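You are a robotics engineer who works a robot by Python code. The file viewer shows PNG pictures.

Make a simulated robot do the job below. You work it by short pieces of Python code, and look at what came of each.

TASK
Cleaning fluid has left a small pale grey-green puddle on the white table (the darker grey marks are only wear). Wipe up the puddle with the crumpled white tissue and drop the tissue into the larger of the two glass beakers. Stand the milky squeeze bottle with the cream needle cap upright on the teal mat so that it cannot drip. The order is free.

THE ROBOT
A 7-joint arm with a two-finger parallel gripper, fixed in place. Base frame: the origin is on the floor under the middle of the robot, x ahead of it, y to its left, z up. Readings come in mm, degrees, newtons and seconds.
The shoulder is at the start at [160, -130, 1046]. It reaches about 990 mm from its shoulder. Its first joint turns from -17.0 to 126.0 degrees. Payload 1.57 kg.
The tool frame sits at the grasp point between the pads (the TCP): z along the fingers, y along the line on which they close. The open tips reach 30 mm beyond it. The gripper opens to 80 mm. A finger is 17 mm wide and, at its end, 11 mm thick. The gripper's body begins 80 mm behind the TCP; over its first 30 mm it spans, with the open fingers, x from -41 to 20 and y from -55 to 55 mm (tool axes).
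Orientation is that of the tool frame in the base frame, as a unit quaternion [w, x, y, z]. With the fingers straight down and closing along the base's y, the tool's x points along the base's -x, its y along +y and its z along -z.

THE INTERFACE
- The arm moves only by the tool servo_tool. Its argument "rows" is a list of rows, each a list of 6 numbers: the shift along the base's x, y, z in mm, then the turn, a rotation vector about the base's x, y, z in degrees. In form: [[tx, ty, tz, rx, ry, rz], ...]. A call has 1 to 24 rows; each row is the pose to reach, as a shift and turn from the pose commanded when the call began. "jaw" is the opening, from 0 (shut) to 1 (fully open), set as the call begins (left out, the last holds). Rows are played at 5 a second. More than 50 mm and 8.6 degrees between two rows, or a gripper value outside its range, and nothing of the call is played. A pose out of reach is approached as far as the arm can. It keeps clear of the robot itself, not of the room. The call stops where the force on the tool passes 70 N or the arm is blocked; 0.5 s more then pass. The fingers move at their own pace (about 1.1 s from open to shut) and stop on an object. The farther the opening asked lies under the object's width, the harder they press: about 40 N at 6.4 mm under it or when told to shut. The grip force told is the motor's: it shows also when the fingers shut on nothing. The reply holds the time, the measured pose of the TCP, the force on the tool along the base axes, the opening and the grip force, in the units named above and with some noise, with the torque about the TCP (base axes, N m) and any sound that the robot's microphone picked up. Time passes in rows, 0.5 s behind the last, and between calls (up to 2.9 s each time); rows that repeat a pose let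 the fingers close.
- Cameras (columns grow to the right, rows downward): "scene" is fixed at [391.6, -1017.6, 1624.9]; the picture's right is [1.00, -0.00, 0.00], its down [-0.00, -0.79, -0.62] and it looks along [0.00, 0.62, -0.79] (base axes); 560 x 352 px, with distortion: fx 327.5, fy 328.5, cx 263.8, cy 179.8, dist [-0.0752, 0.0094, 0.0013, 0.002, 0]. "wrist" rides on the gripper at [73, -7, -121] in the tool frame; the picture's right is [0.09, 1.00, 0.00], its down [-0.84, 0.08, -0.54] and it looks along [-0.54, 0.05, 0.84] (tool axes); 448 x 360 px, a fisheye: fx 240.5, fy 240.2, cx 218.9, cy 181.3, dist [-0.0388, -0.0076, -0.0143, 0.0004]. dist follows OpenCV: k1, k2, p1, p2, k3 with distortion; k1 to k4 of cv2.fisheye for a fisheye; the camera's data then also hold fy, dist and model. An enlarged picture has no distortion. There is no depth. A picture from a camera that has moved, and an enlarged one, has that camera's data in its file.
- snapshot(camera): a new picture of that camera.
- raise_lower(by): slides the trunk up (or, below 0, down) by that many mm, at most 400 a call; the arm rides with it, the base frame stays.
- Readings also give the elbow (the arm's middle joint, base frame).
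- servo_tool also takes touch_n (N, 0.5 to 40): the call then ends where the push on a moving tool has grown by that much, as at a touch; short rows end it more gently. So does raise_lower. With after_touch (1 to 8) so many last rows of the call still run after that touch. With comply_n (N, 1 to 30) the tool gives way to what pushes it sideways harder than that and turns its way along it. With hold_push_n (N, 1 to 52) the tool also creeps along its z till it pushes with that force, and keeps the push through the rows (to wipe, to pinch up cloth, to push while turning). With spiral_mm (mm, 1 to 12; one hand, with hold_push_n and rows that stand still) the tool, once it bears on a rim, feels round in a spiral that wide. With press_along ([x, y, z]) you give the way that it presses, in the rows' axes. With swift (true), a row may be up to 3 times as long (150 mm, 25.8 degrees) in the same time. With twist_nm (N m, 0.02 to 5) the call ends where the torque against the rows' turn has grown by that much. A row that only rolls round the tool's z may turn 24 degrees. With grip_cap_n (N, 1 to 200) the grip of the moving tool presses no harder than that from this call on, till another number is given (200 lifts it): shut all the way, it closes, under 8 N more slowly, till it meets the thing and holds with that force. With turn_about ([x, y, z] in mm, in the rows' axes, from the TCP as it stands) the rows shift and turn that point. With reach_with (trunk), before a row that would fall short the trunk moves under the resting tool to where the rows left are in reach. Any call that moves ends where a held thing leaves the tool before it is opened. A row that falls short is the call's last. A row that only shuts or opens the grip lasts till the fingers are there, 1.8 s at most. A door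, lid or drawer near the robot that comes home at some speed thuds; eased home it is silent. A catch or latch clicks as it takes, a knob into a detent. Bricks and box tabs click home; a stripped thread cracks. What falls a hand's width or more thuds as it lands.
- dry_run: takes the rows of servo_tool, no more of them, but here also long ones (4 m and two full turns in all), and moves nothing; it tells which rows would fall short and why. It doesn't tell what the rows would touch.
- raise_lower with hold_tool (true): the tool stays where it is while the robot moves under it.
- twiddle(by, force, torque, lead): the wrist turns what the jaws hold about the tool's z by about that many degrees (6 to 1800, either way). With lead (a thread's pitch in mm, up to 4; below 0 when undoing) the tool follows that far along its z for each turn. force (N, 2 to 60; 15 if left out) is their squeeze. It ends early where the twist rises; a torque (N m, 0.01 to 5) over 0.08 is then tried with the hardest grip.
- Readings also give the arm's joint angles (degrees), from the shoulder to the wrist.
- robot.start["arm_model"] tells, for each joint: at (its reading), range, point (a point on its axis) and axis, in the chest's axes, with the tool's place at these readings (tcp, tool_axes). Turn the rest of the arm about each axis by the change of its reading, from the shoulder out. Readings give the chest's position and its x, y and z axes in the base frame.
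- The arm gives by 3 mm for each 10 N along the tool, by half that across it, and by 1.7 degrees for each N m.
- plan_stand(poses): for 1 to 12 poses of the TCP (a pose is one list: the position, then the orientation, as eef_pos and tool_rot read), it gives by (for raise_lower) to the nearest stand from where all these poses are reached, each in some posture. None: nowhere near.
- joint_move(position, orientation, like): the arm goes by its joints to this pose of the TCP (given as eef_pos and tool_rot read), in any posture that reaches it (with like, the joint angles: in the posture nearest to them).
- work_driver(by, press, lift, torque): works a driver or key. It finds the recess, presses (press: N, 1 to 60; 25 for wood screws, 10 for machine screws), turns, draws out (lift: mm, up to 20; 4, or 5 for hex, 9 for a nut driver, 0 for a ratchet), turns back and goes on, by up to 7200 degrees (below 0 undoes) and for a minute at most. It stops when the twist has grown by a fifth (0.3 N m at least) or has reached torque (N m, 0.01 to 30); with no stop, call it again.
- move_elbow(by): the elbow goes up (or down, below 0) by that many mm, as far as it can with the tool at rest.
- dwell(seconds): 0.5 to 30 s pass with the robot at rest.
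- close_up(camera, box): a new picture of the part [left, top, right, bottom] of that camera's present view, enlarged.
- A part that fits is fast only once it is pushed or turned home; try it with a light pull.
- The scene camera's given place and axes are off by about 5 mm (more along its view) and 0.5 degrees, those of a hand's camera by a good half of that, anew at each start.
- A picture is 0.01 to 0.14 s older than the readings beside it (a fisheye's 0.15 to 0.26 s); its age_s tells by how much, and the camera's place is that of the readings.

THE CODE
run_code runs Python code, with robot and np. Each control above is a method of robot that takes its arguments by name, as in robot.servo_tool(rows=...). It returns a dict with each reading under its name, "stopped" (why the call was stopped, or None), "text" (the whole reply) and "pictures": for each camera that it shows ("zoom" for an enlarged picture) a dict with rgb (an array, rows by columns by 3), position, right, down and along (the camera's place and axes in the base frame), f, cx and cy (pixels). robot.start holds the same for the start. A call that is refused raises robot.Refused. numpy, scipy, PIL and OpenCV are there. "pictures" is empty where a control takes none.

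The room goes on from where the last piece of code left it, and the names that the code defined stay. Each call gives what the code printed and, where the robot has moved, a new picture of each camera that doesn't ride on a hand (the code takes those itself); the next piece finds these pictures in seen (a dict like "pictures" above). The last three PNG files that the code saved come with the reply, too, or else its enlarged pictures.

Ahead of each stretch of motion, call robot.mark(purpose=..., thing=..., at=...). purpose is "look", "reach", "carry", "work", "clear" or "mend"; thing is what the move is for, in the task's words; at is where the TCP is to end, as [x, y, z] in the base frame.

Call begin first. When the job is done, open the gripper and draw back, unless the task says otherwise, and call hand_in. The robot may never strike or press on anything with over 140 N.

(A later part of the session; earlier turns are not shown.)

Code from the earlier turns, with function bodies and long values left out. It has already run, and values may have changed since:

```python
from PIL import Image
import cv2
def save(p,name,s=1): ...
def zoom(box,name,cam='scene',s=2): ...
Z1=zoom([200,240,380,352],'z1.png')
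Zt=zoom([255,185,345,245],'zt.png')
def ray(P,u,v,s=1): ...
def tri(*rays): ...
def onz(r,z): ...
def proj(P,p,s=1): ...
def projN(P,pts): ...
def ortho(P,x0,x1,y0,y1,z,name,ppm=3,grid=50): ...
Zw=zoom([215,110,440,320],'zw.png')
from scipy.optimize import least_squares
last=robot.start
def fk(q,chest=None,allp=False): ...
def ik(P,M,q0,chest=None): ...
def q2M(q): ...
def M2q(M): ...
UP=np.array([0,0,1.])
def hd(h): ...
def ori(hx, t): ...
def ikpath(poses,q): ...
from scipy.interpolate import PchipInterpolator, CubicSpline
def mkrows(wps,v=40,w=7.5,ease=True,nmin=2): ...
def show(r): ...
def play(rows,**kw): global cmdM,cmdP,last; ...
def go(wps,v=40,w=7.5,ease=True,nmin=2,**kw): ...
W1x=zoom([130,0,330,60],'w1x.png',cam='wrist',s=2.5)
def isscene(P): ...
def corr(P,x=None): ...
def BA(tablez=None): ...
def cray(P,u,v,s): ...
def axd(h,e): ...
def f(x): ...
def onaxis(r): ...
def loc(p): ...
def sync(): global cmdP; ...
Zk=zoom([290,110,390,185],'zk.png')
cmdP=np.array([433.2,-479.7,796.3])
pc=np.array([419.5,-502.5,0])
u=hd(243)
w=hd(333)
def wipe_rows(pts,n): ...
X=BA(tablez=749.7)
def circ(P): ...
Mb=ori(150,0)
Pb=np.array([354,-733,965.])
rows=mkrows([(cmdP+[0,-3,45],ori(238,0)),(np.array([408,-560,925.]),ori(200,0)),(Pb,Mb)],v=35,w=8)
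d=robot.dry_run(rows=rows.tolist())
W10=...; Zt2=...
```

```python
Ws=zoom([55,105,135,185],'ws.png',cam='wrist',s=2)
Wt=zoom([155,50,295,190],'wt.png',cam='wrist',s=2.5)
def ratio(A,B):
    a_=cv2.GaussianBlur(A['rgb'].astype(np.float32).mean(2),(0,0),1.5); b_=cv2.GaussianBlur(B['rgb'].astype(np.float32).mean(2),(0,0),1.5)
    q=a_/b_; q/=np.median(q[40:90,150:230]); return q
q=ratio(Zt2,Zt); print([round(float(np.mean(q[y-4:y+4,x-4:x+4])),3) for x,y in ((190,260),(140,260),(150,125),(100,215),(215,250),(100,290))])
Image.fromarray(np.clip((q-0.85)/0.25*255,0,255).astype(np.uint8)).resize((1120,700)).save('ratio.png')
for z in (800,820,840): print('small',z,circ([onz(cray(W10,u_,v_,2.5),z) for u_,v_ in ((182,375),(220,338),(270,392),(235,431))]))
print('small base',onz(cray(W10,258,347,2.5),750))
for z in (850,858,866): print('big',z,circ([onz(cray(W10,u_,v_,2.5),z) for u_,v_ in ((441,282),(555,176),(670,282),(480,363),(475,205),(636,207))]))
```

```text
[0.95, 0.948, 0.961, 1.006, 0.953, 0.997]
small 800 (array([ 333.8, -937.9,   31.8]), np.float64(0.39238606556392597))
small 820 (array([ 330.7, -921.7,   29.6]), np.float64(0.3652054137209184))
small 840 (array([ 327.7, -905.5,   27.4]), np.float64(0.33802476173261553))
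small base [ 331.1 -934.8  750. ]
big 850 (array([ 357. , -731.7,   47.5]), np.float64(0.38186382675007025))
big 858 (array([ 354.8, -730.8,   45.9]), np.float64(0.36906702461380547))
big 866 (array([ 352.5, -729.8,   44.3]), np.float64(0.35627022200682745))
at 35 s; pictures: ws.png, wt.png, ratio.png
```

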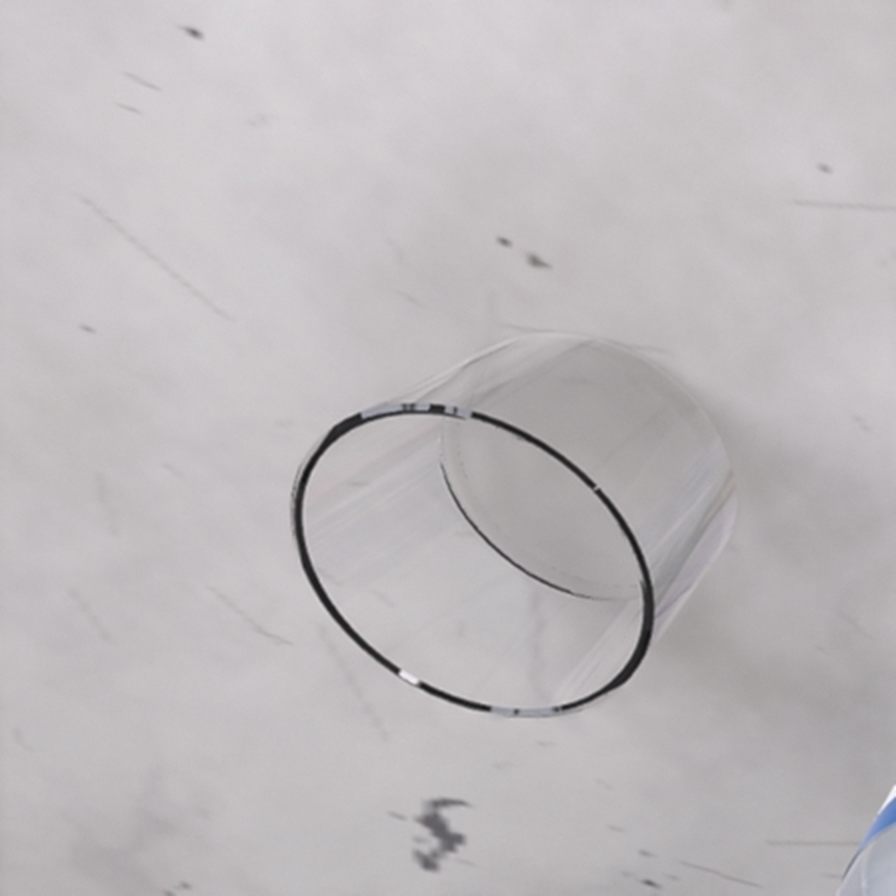

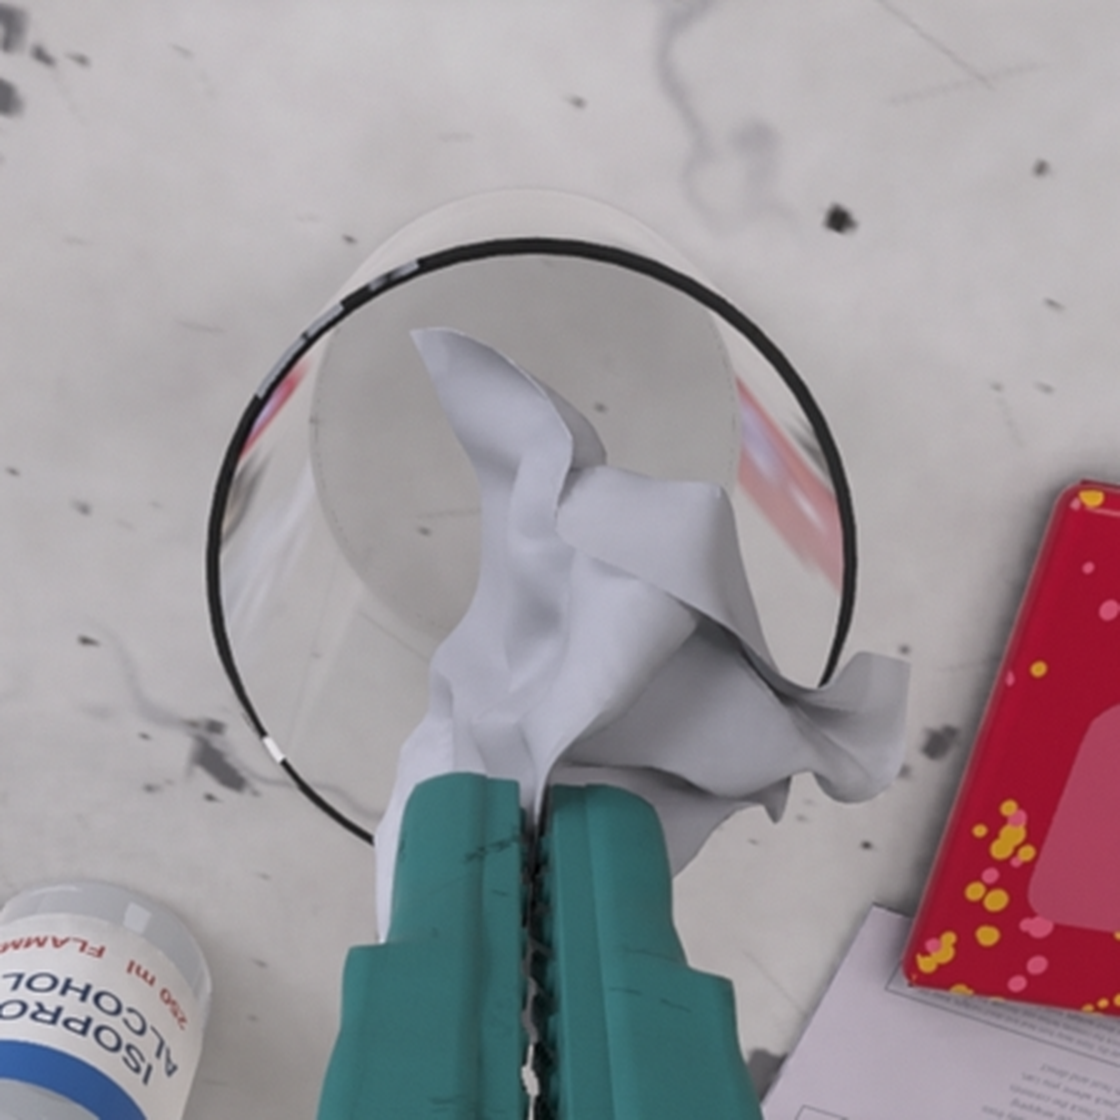

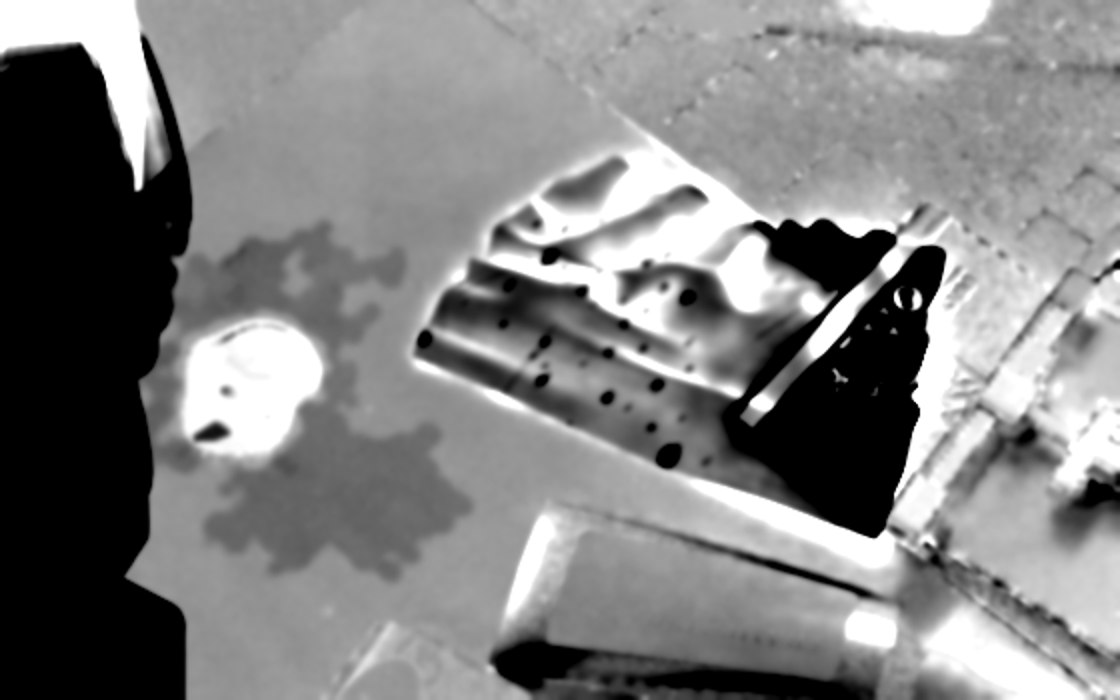

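```python
bc=np.array([354.5,-732,0])
for z in (880,900,920): print(z,[ (Mb.T@(onz(cray(Wt,u_,v_,2.5),z)-np.array(last['eef_pos'])))[:2] for u_,v_ in ((908,660),(413,330),(376,880),(720,487))])
off=hd(240)*11+hd(330)*2
robot.mark(purpose='carry',thing='crumpled white tissue',at=[354,-733,850])
r=go([(bc+off+UP*930,Mb),(bc+off+UP*890,Mb),(bc+off*0.1+UP*850,Mb)],v=16)
Wt2=zoom([125,40,325,240],'wt2.png',cam='wrist',s=2.5)
Zq2=zoom([205,235,300,320],'zq2.png')
```

```text
880 [array([ 5.2, 51.5]), array([ 39.2, -15.7]), array([-33.3, -16.5]), array([24.8, 23.3])]
900 [array([11.6, 45.8]), array([ 42.3, -14.9]), array([-23.2, -15.6]), array([29.3, 20.4])]
920 [array([18. , 40.2]), array([ 45.5, -14.1]), array([-13.1, -14.8]), array([33.8, 17.4])]
9 rows
clock: 37.3
eef_pos: [352.0, -734.4, 850.8]
tool_rot: [0.001, 0.261, 0.965, 0.001]
ft_force: [0.0, 0.8, -1.3]
torque: [-0.01, 0.01, 0.02]
grip_width: 1.6
gripper_force: 40.1
joint angles: [76.4, 50.1, 6.6, 79.9, -6.3, 50.3, -37.9]
elbow: [244.2, -453.5, 1276.3]
joints allow a turn about the tool's z of: [250.0, -160.0]
trunk travel left (down, up): [-621.0, 169.0]
chest position: [159.0, -0.5, 1045.1]
chest axes: [[1.0, 0.0, -0.0003], [0.0, 1.0, 0.0006], [0.0003, -0.0006, 1.0]]
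cmd [ 354.1 -733.1  850. ] rot err [ 0.1 -0.1 -0.3]
at 38 s; pictures: scene, wt2.png, zq2.png
```

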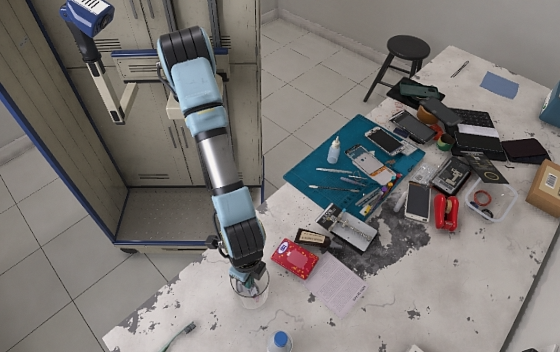

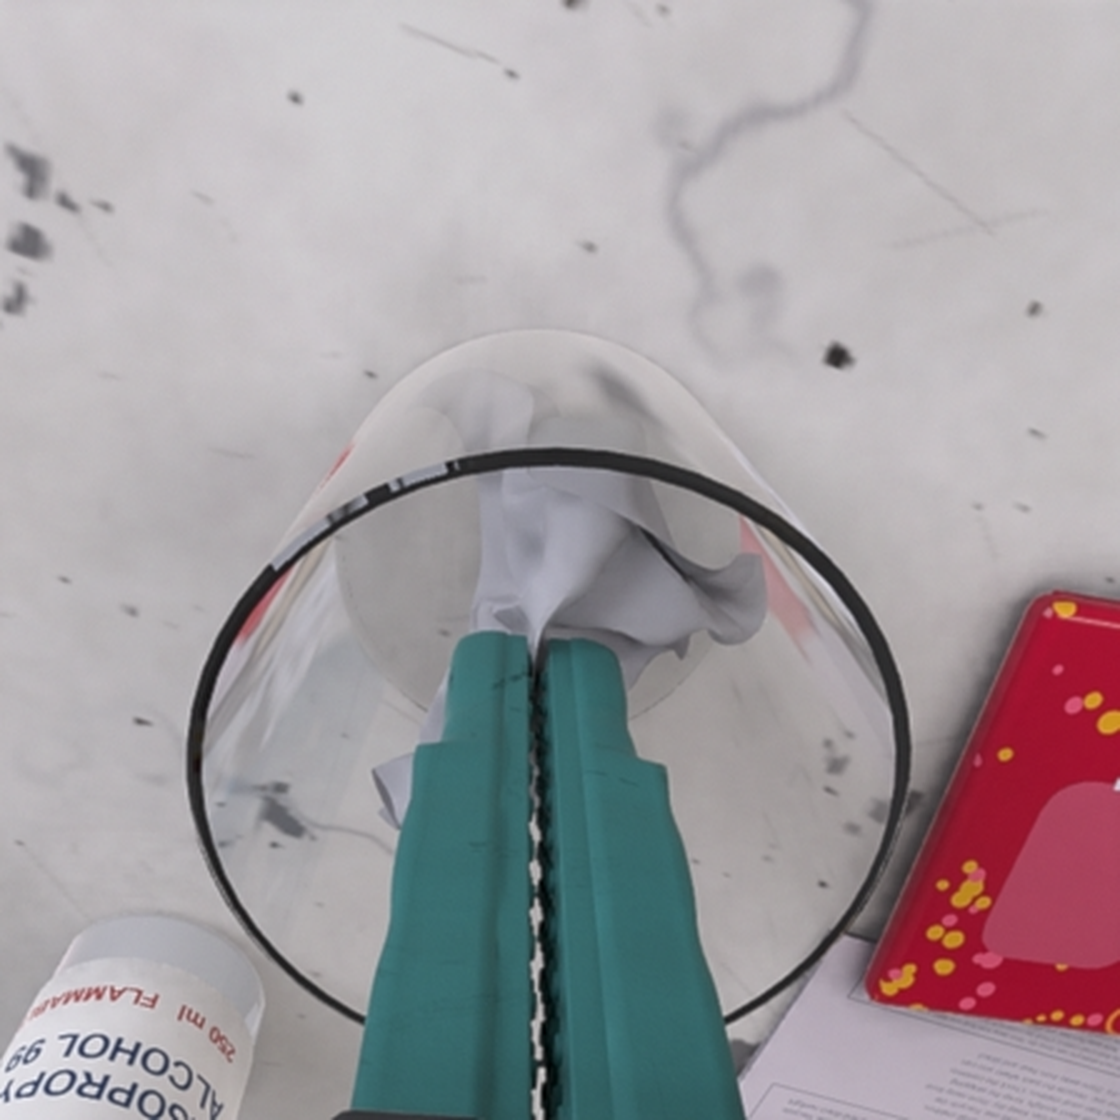

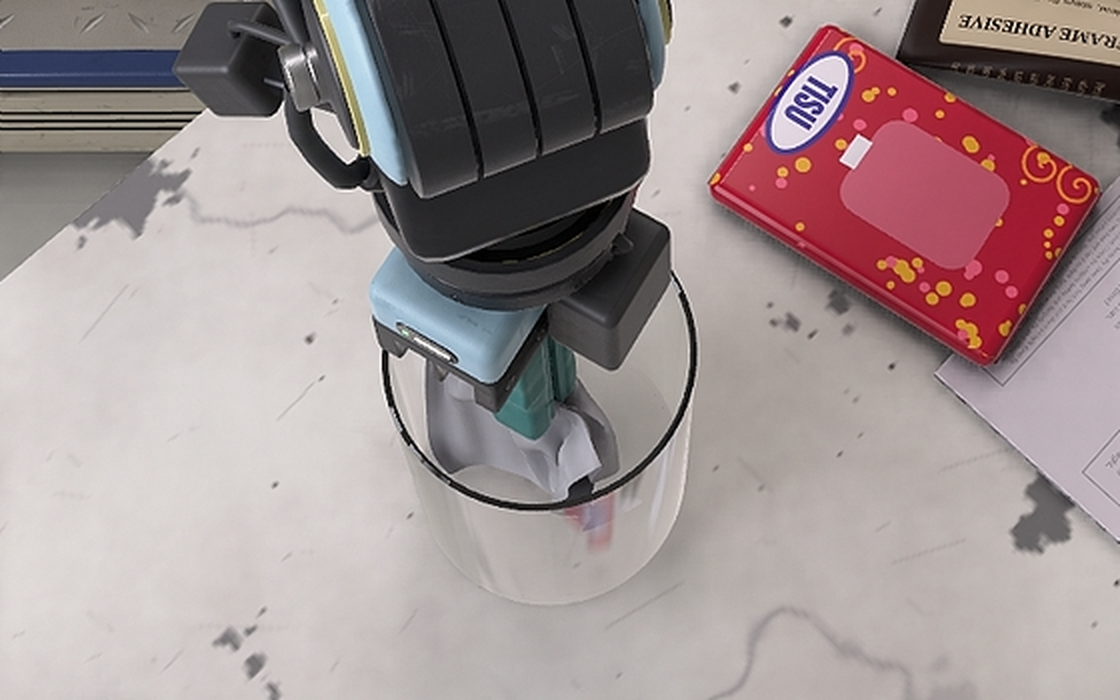

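```python
robot.mark(purpose='clear',thing='crumpled white tissue',at=[354,-733,930])
r=play([[0]*6],jaw=0.4)
Wt3=zoom([125,40,325,240],'wt3.png',cam='wrist',s=2.5)
Zq3=zoom([205,235,300,320],'zq3.png')
```

```text
clock: 38.2
eef_pos: [352.3, -734.5, 850.6]
tool_rot: [0.001, 0.261, 0.965, 0.001]
ft_force: [0.3, 0.9, 0.1]
mean force: [-0.13, -0.32, -0.25]
torque: [0.0, -0.01, -0.02]
grip_width: 31.6
gripper_force: 0.0
joint angles: [76.4, 50.2, 6.6, 79.8, -6.3, 50.4, -37.9]
elbow: [244.0, -455.0, 1275.1]
joints allow a turn about the tool's z of: [250.0, -160.0]
trunk travel left (down, up): [-621.0, 169.0]
chest position: [159.0, -0.5, 1045.1]
chest axes: [[1.0, 0.0, -0.0003], [0.0, 1.0, 0.0006], [0.0003, -0.0006, 1.0]]
cmd [ 354.1 -733.1  850. ] rot err [ 0.1 -0.1 -0.3]
at 38 s; pictures: scene, wt3.png, zq3.png
```

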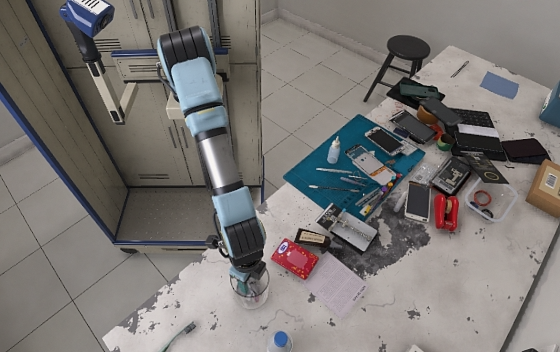

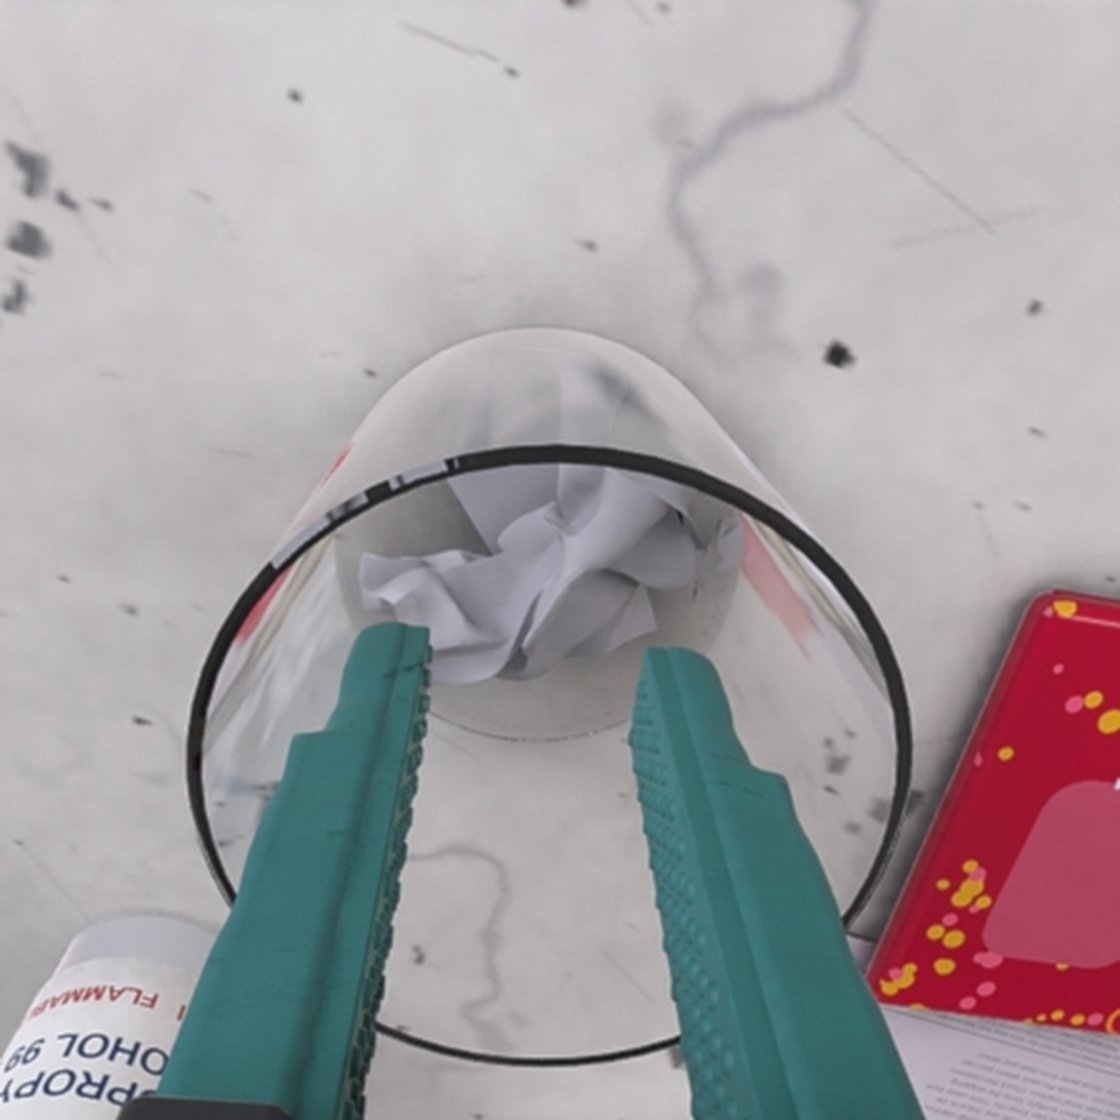

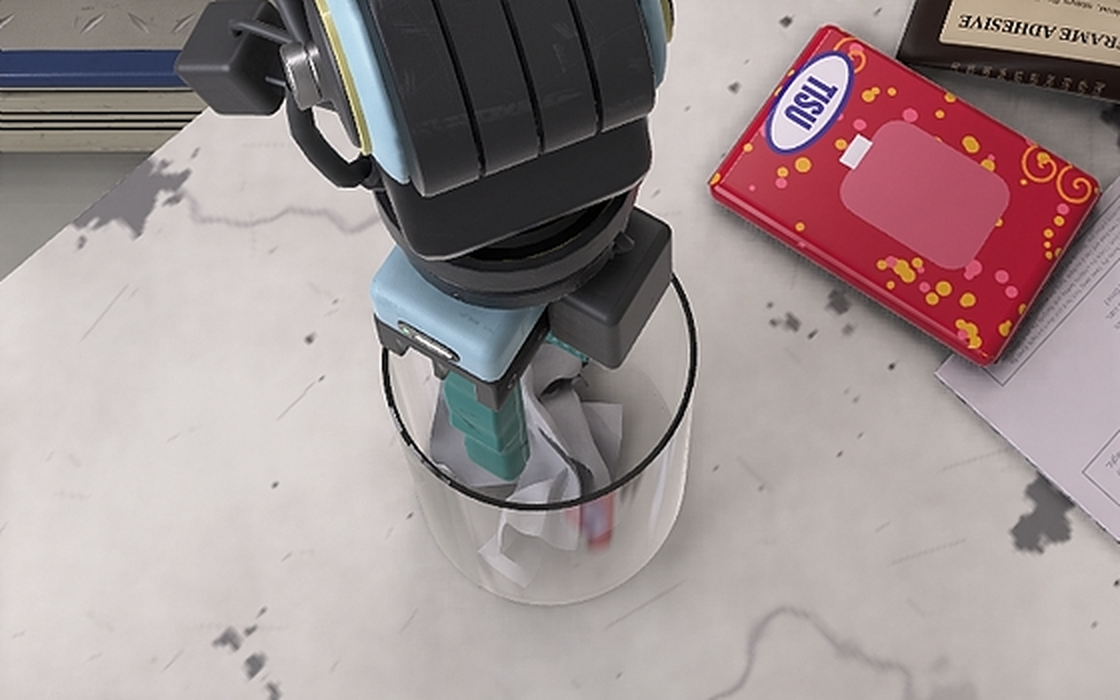

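```python
robot.mark(purpose='clear',thing='larger glass beaker',at=[310,-670,1020])
r=play([[0,0,z,0,0,0] for z in (15,42,72)])
r=go([(np.array([310,-670,1020.]),Mb)],v=35,jaw=1)
Sf=robot.snapshot(camera='scene')['pictures']['scene']
Zw2=zoom([215,110,440,320],'zw2.png')
Zt3=zoom([255,185,345,245],'zt3.png')
q=ratio(Zt3,Zt); print([round(float(np.mean(q[y-4:y+4,x-4:x+4])),3) for x,y in ((190,260),(140,260),(150,125),(100,215),(215,250),(100,290))])
Image.fromarray(np.vstack([Zw['rgb'],Zw2['rgb']])).resize((1120,1400),Image.LANCZOS).save('cmp.png')
Wf=robot.snapshot(camera='wrist')['pictures']['wrist']; save(Wf,'wf.png',2.5)
print('bottle base',onz(cray(Zk,483,465,2),753),'cap tip',onz(cray(Zk,536,250,2),752+117))
```

```text
clock: 39.3
eef_pos: [353.2, -732.4, 922.1]
tool_rot: [0.001, 0.261, 0.965, 0.001]
ft_force: [0.4, -0.3, 1.1]
torque: [-0.02, -0.02, -0.01]
grip_width: 31.6
gripper_force: 0.1
joint angles: [76.5, 44.5, 7.1, 78.2, -5.6, 57.6, -38.3]
elbow: [237.2, -429.3, 1306.8]
joints allow a turn about the tool's z of: [250.0, -160.0]
trunk travel left (down, up): [-621.0, 169.0]
chest position: [159.0, -0.5, 1045.0]
chest axes: [[1.0, 0.0, -0.0003], [0.0, 1.0, 0.0006], [0.0003, -0.0006, 1.0]]
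cmd [ 354.1 -733.1  922. ] rot err [ 0.1 -0.1 -0.3]
6 rows
clock: 40.9
eef_pos: [310.7, -668.4, 1022.5]
tool_rot: [0.001, 0.261, 0.965, 0.001]
ft_force: [-0.1, -0.5, 1.0]
torque: [0.03, 0.01, 0.0]
grip_width: 80.0
gripper_force: 0.0
joint angles: [79.8, 28.5, 7.6, 89.9, -3.9, 61.9, -41.1]
elbow: [205.6, -351.7, 1383.8]
joints allow a turn about the tool's z of: [260.0, -170.0]
trunk travel left (down, up): [-621.0, 169.0]
chest position: [159.0, -0.4, 1045.1]
chest axes: [[1.0, 0.0, -0.0003], [0.0, 1.0, 0.0004], [0.0003, -0.0004, 1.0]]
cmd [ 310. -670. 1020.] rot err [ 0.1 -0.1 -0.3]
[0.973, 0.973, 0.974, 1.029, 0.97, 1.005]
bottle base [ 630.  -266.9  753. ] cap tip [ 629.8 -267.6  869. ]
at 41 s; pictures: scene, zt3.png, cmp.png, wf.png
```

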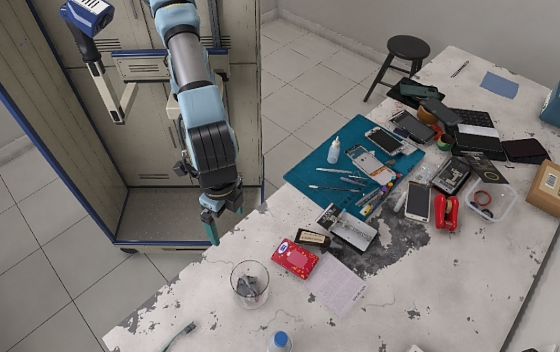

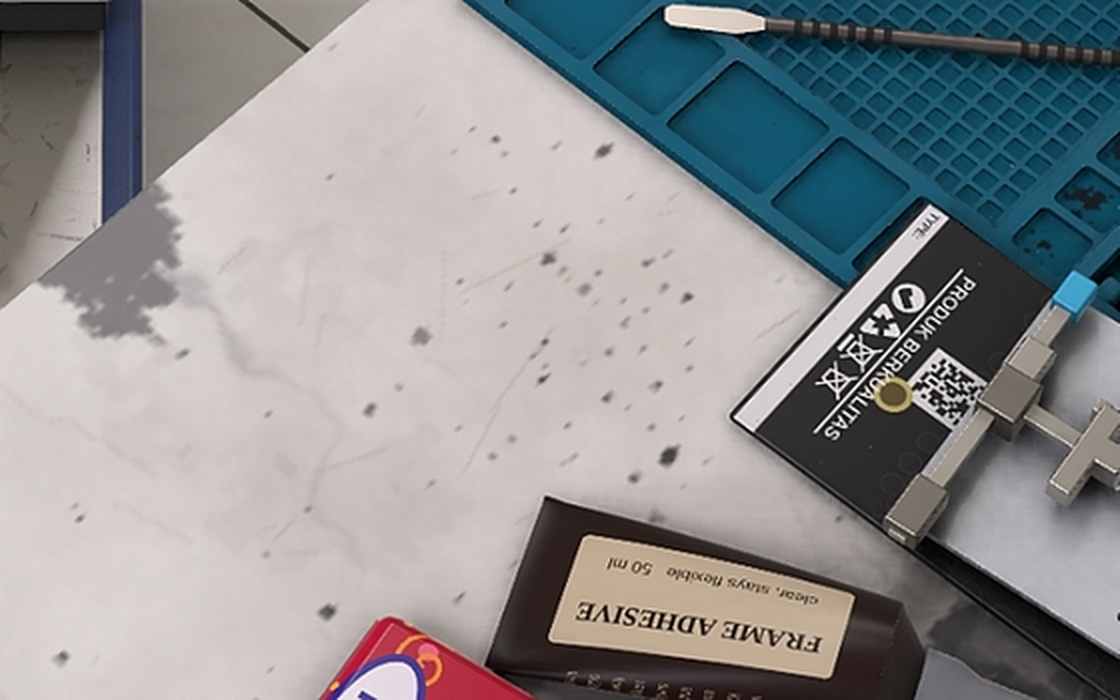

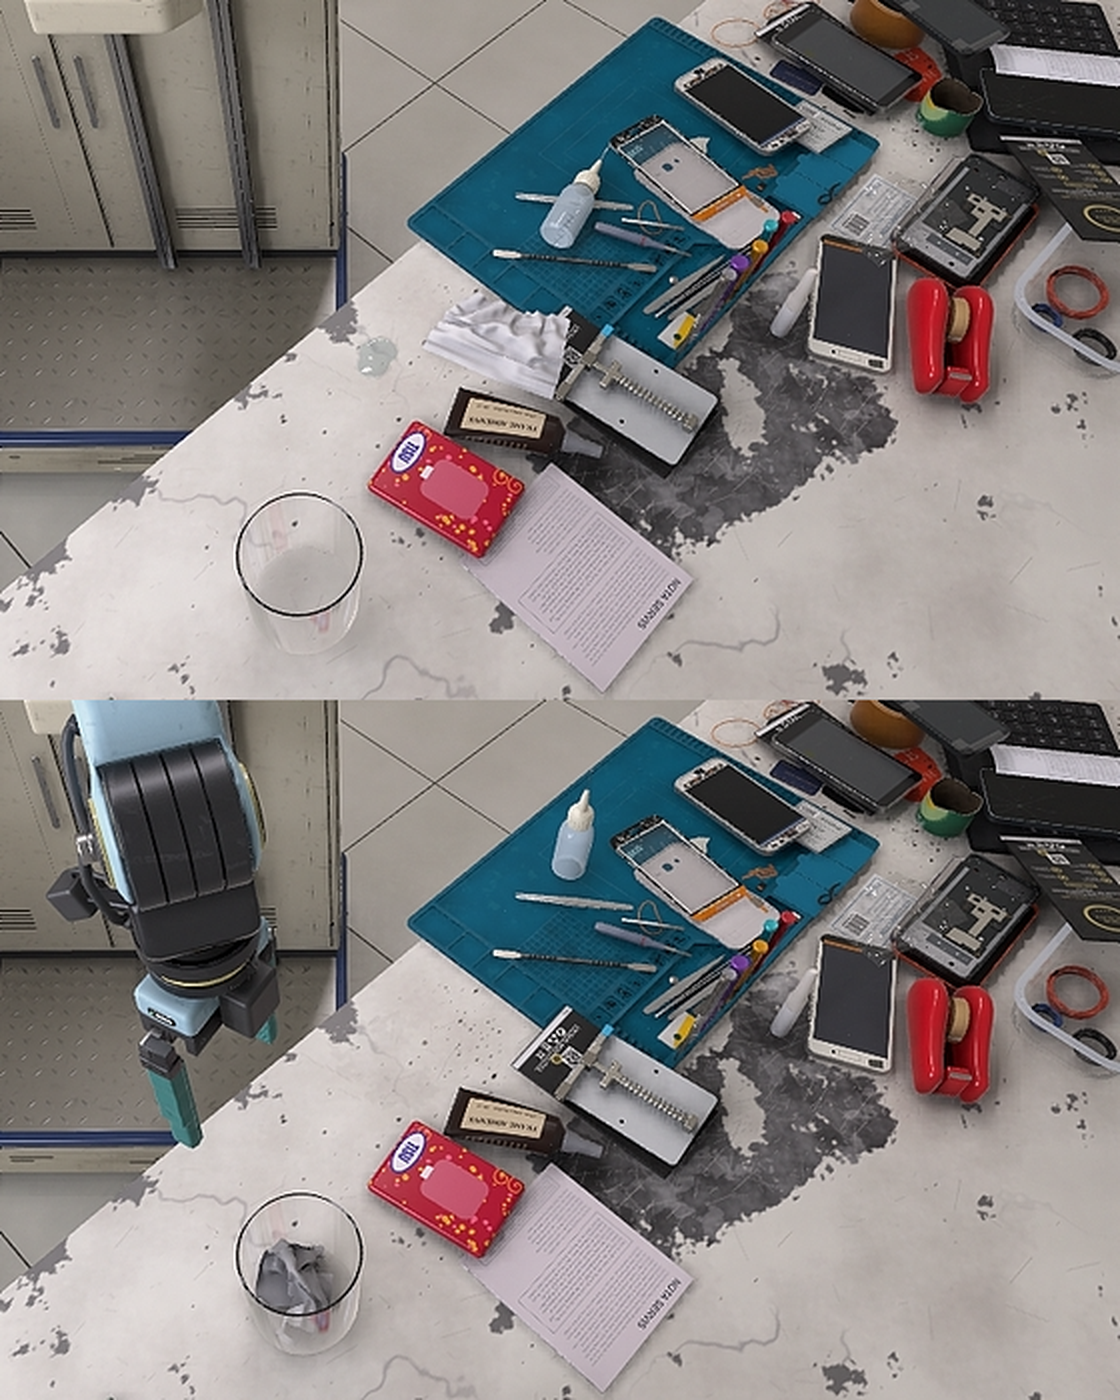

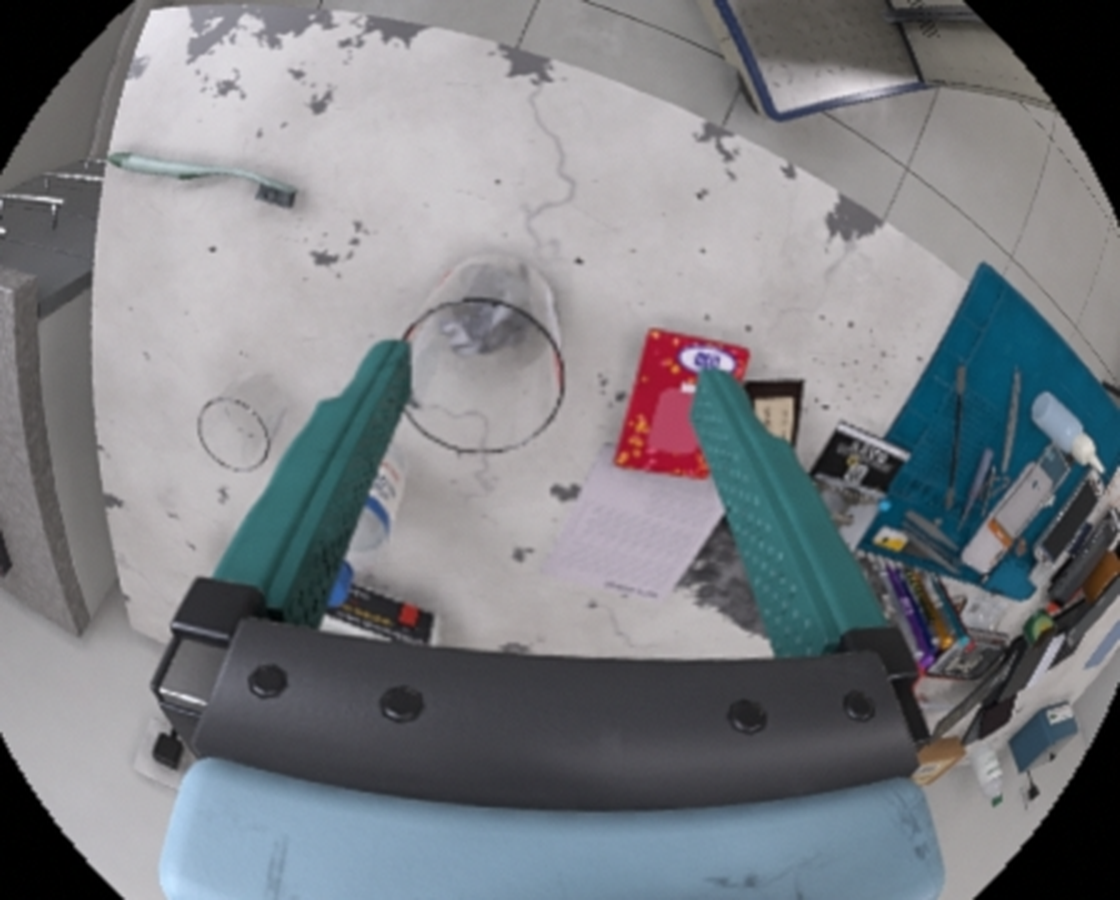

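```python
r=robot.dwell(seconds=8)
Zt4=zoom([255,185,345,245],'zt4.png')
q=ratio(Zt4,Zt); print([round(float(np.mean(q[y-4:y+4,x-4:x+4])),3) for x,y in ((190,260),(140,260),(150,125),(100,215),(215,250),(100,290))])
Image.fromarray(np.clip((q-0.85)/0.25*255,0,255).astype(np.uint8)).resize((1120,700)).save('ratio.png')
Zk2=zoom([290,110,390,185],'zk2.png')
```

```text
[0.99, 0.991, 0.986, 1.045, 0.986, 1.005]
at 49 s; pictures: scene, zt4.png, ratio.png, zk2.png
```

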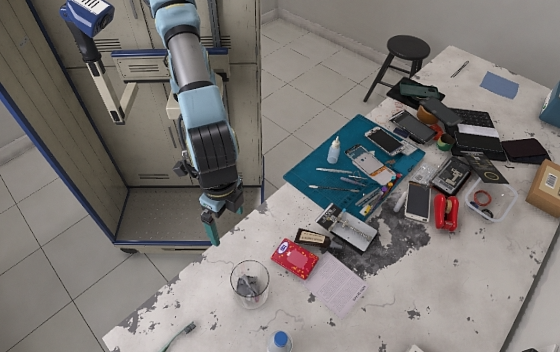

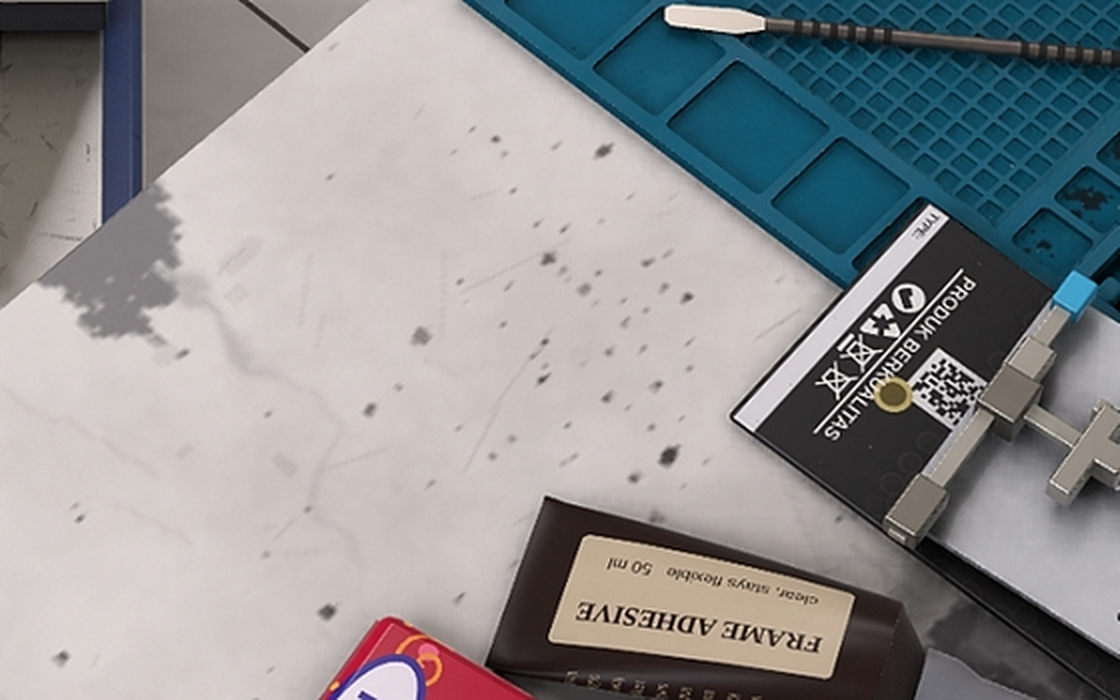

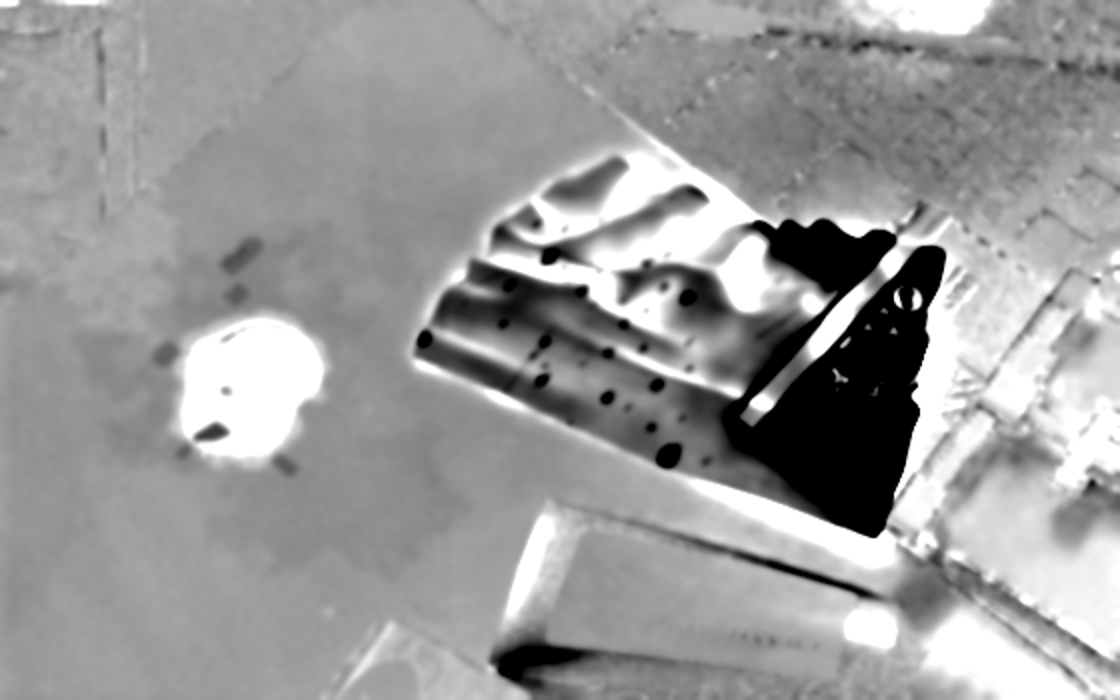

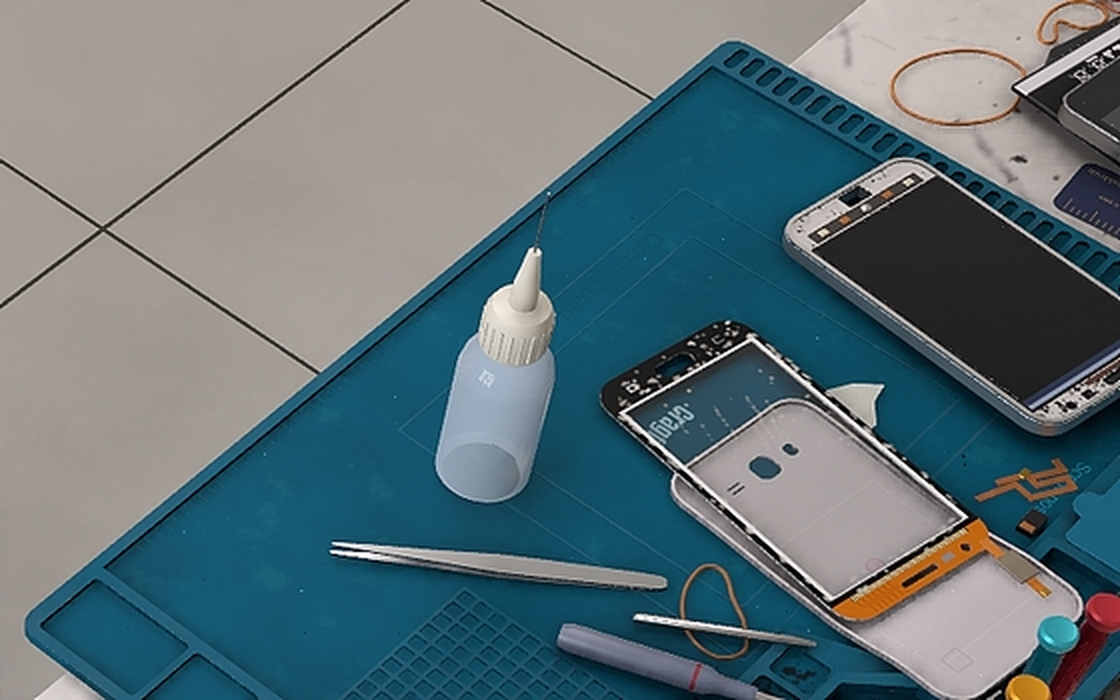

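Request:
hand_in()

```text
Handed in.
```

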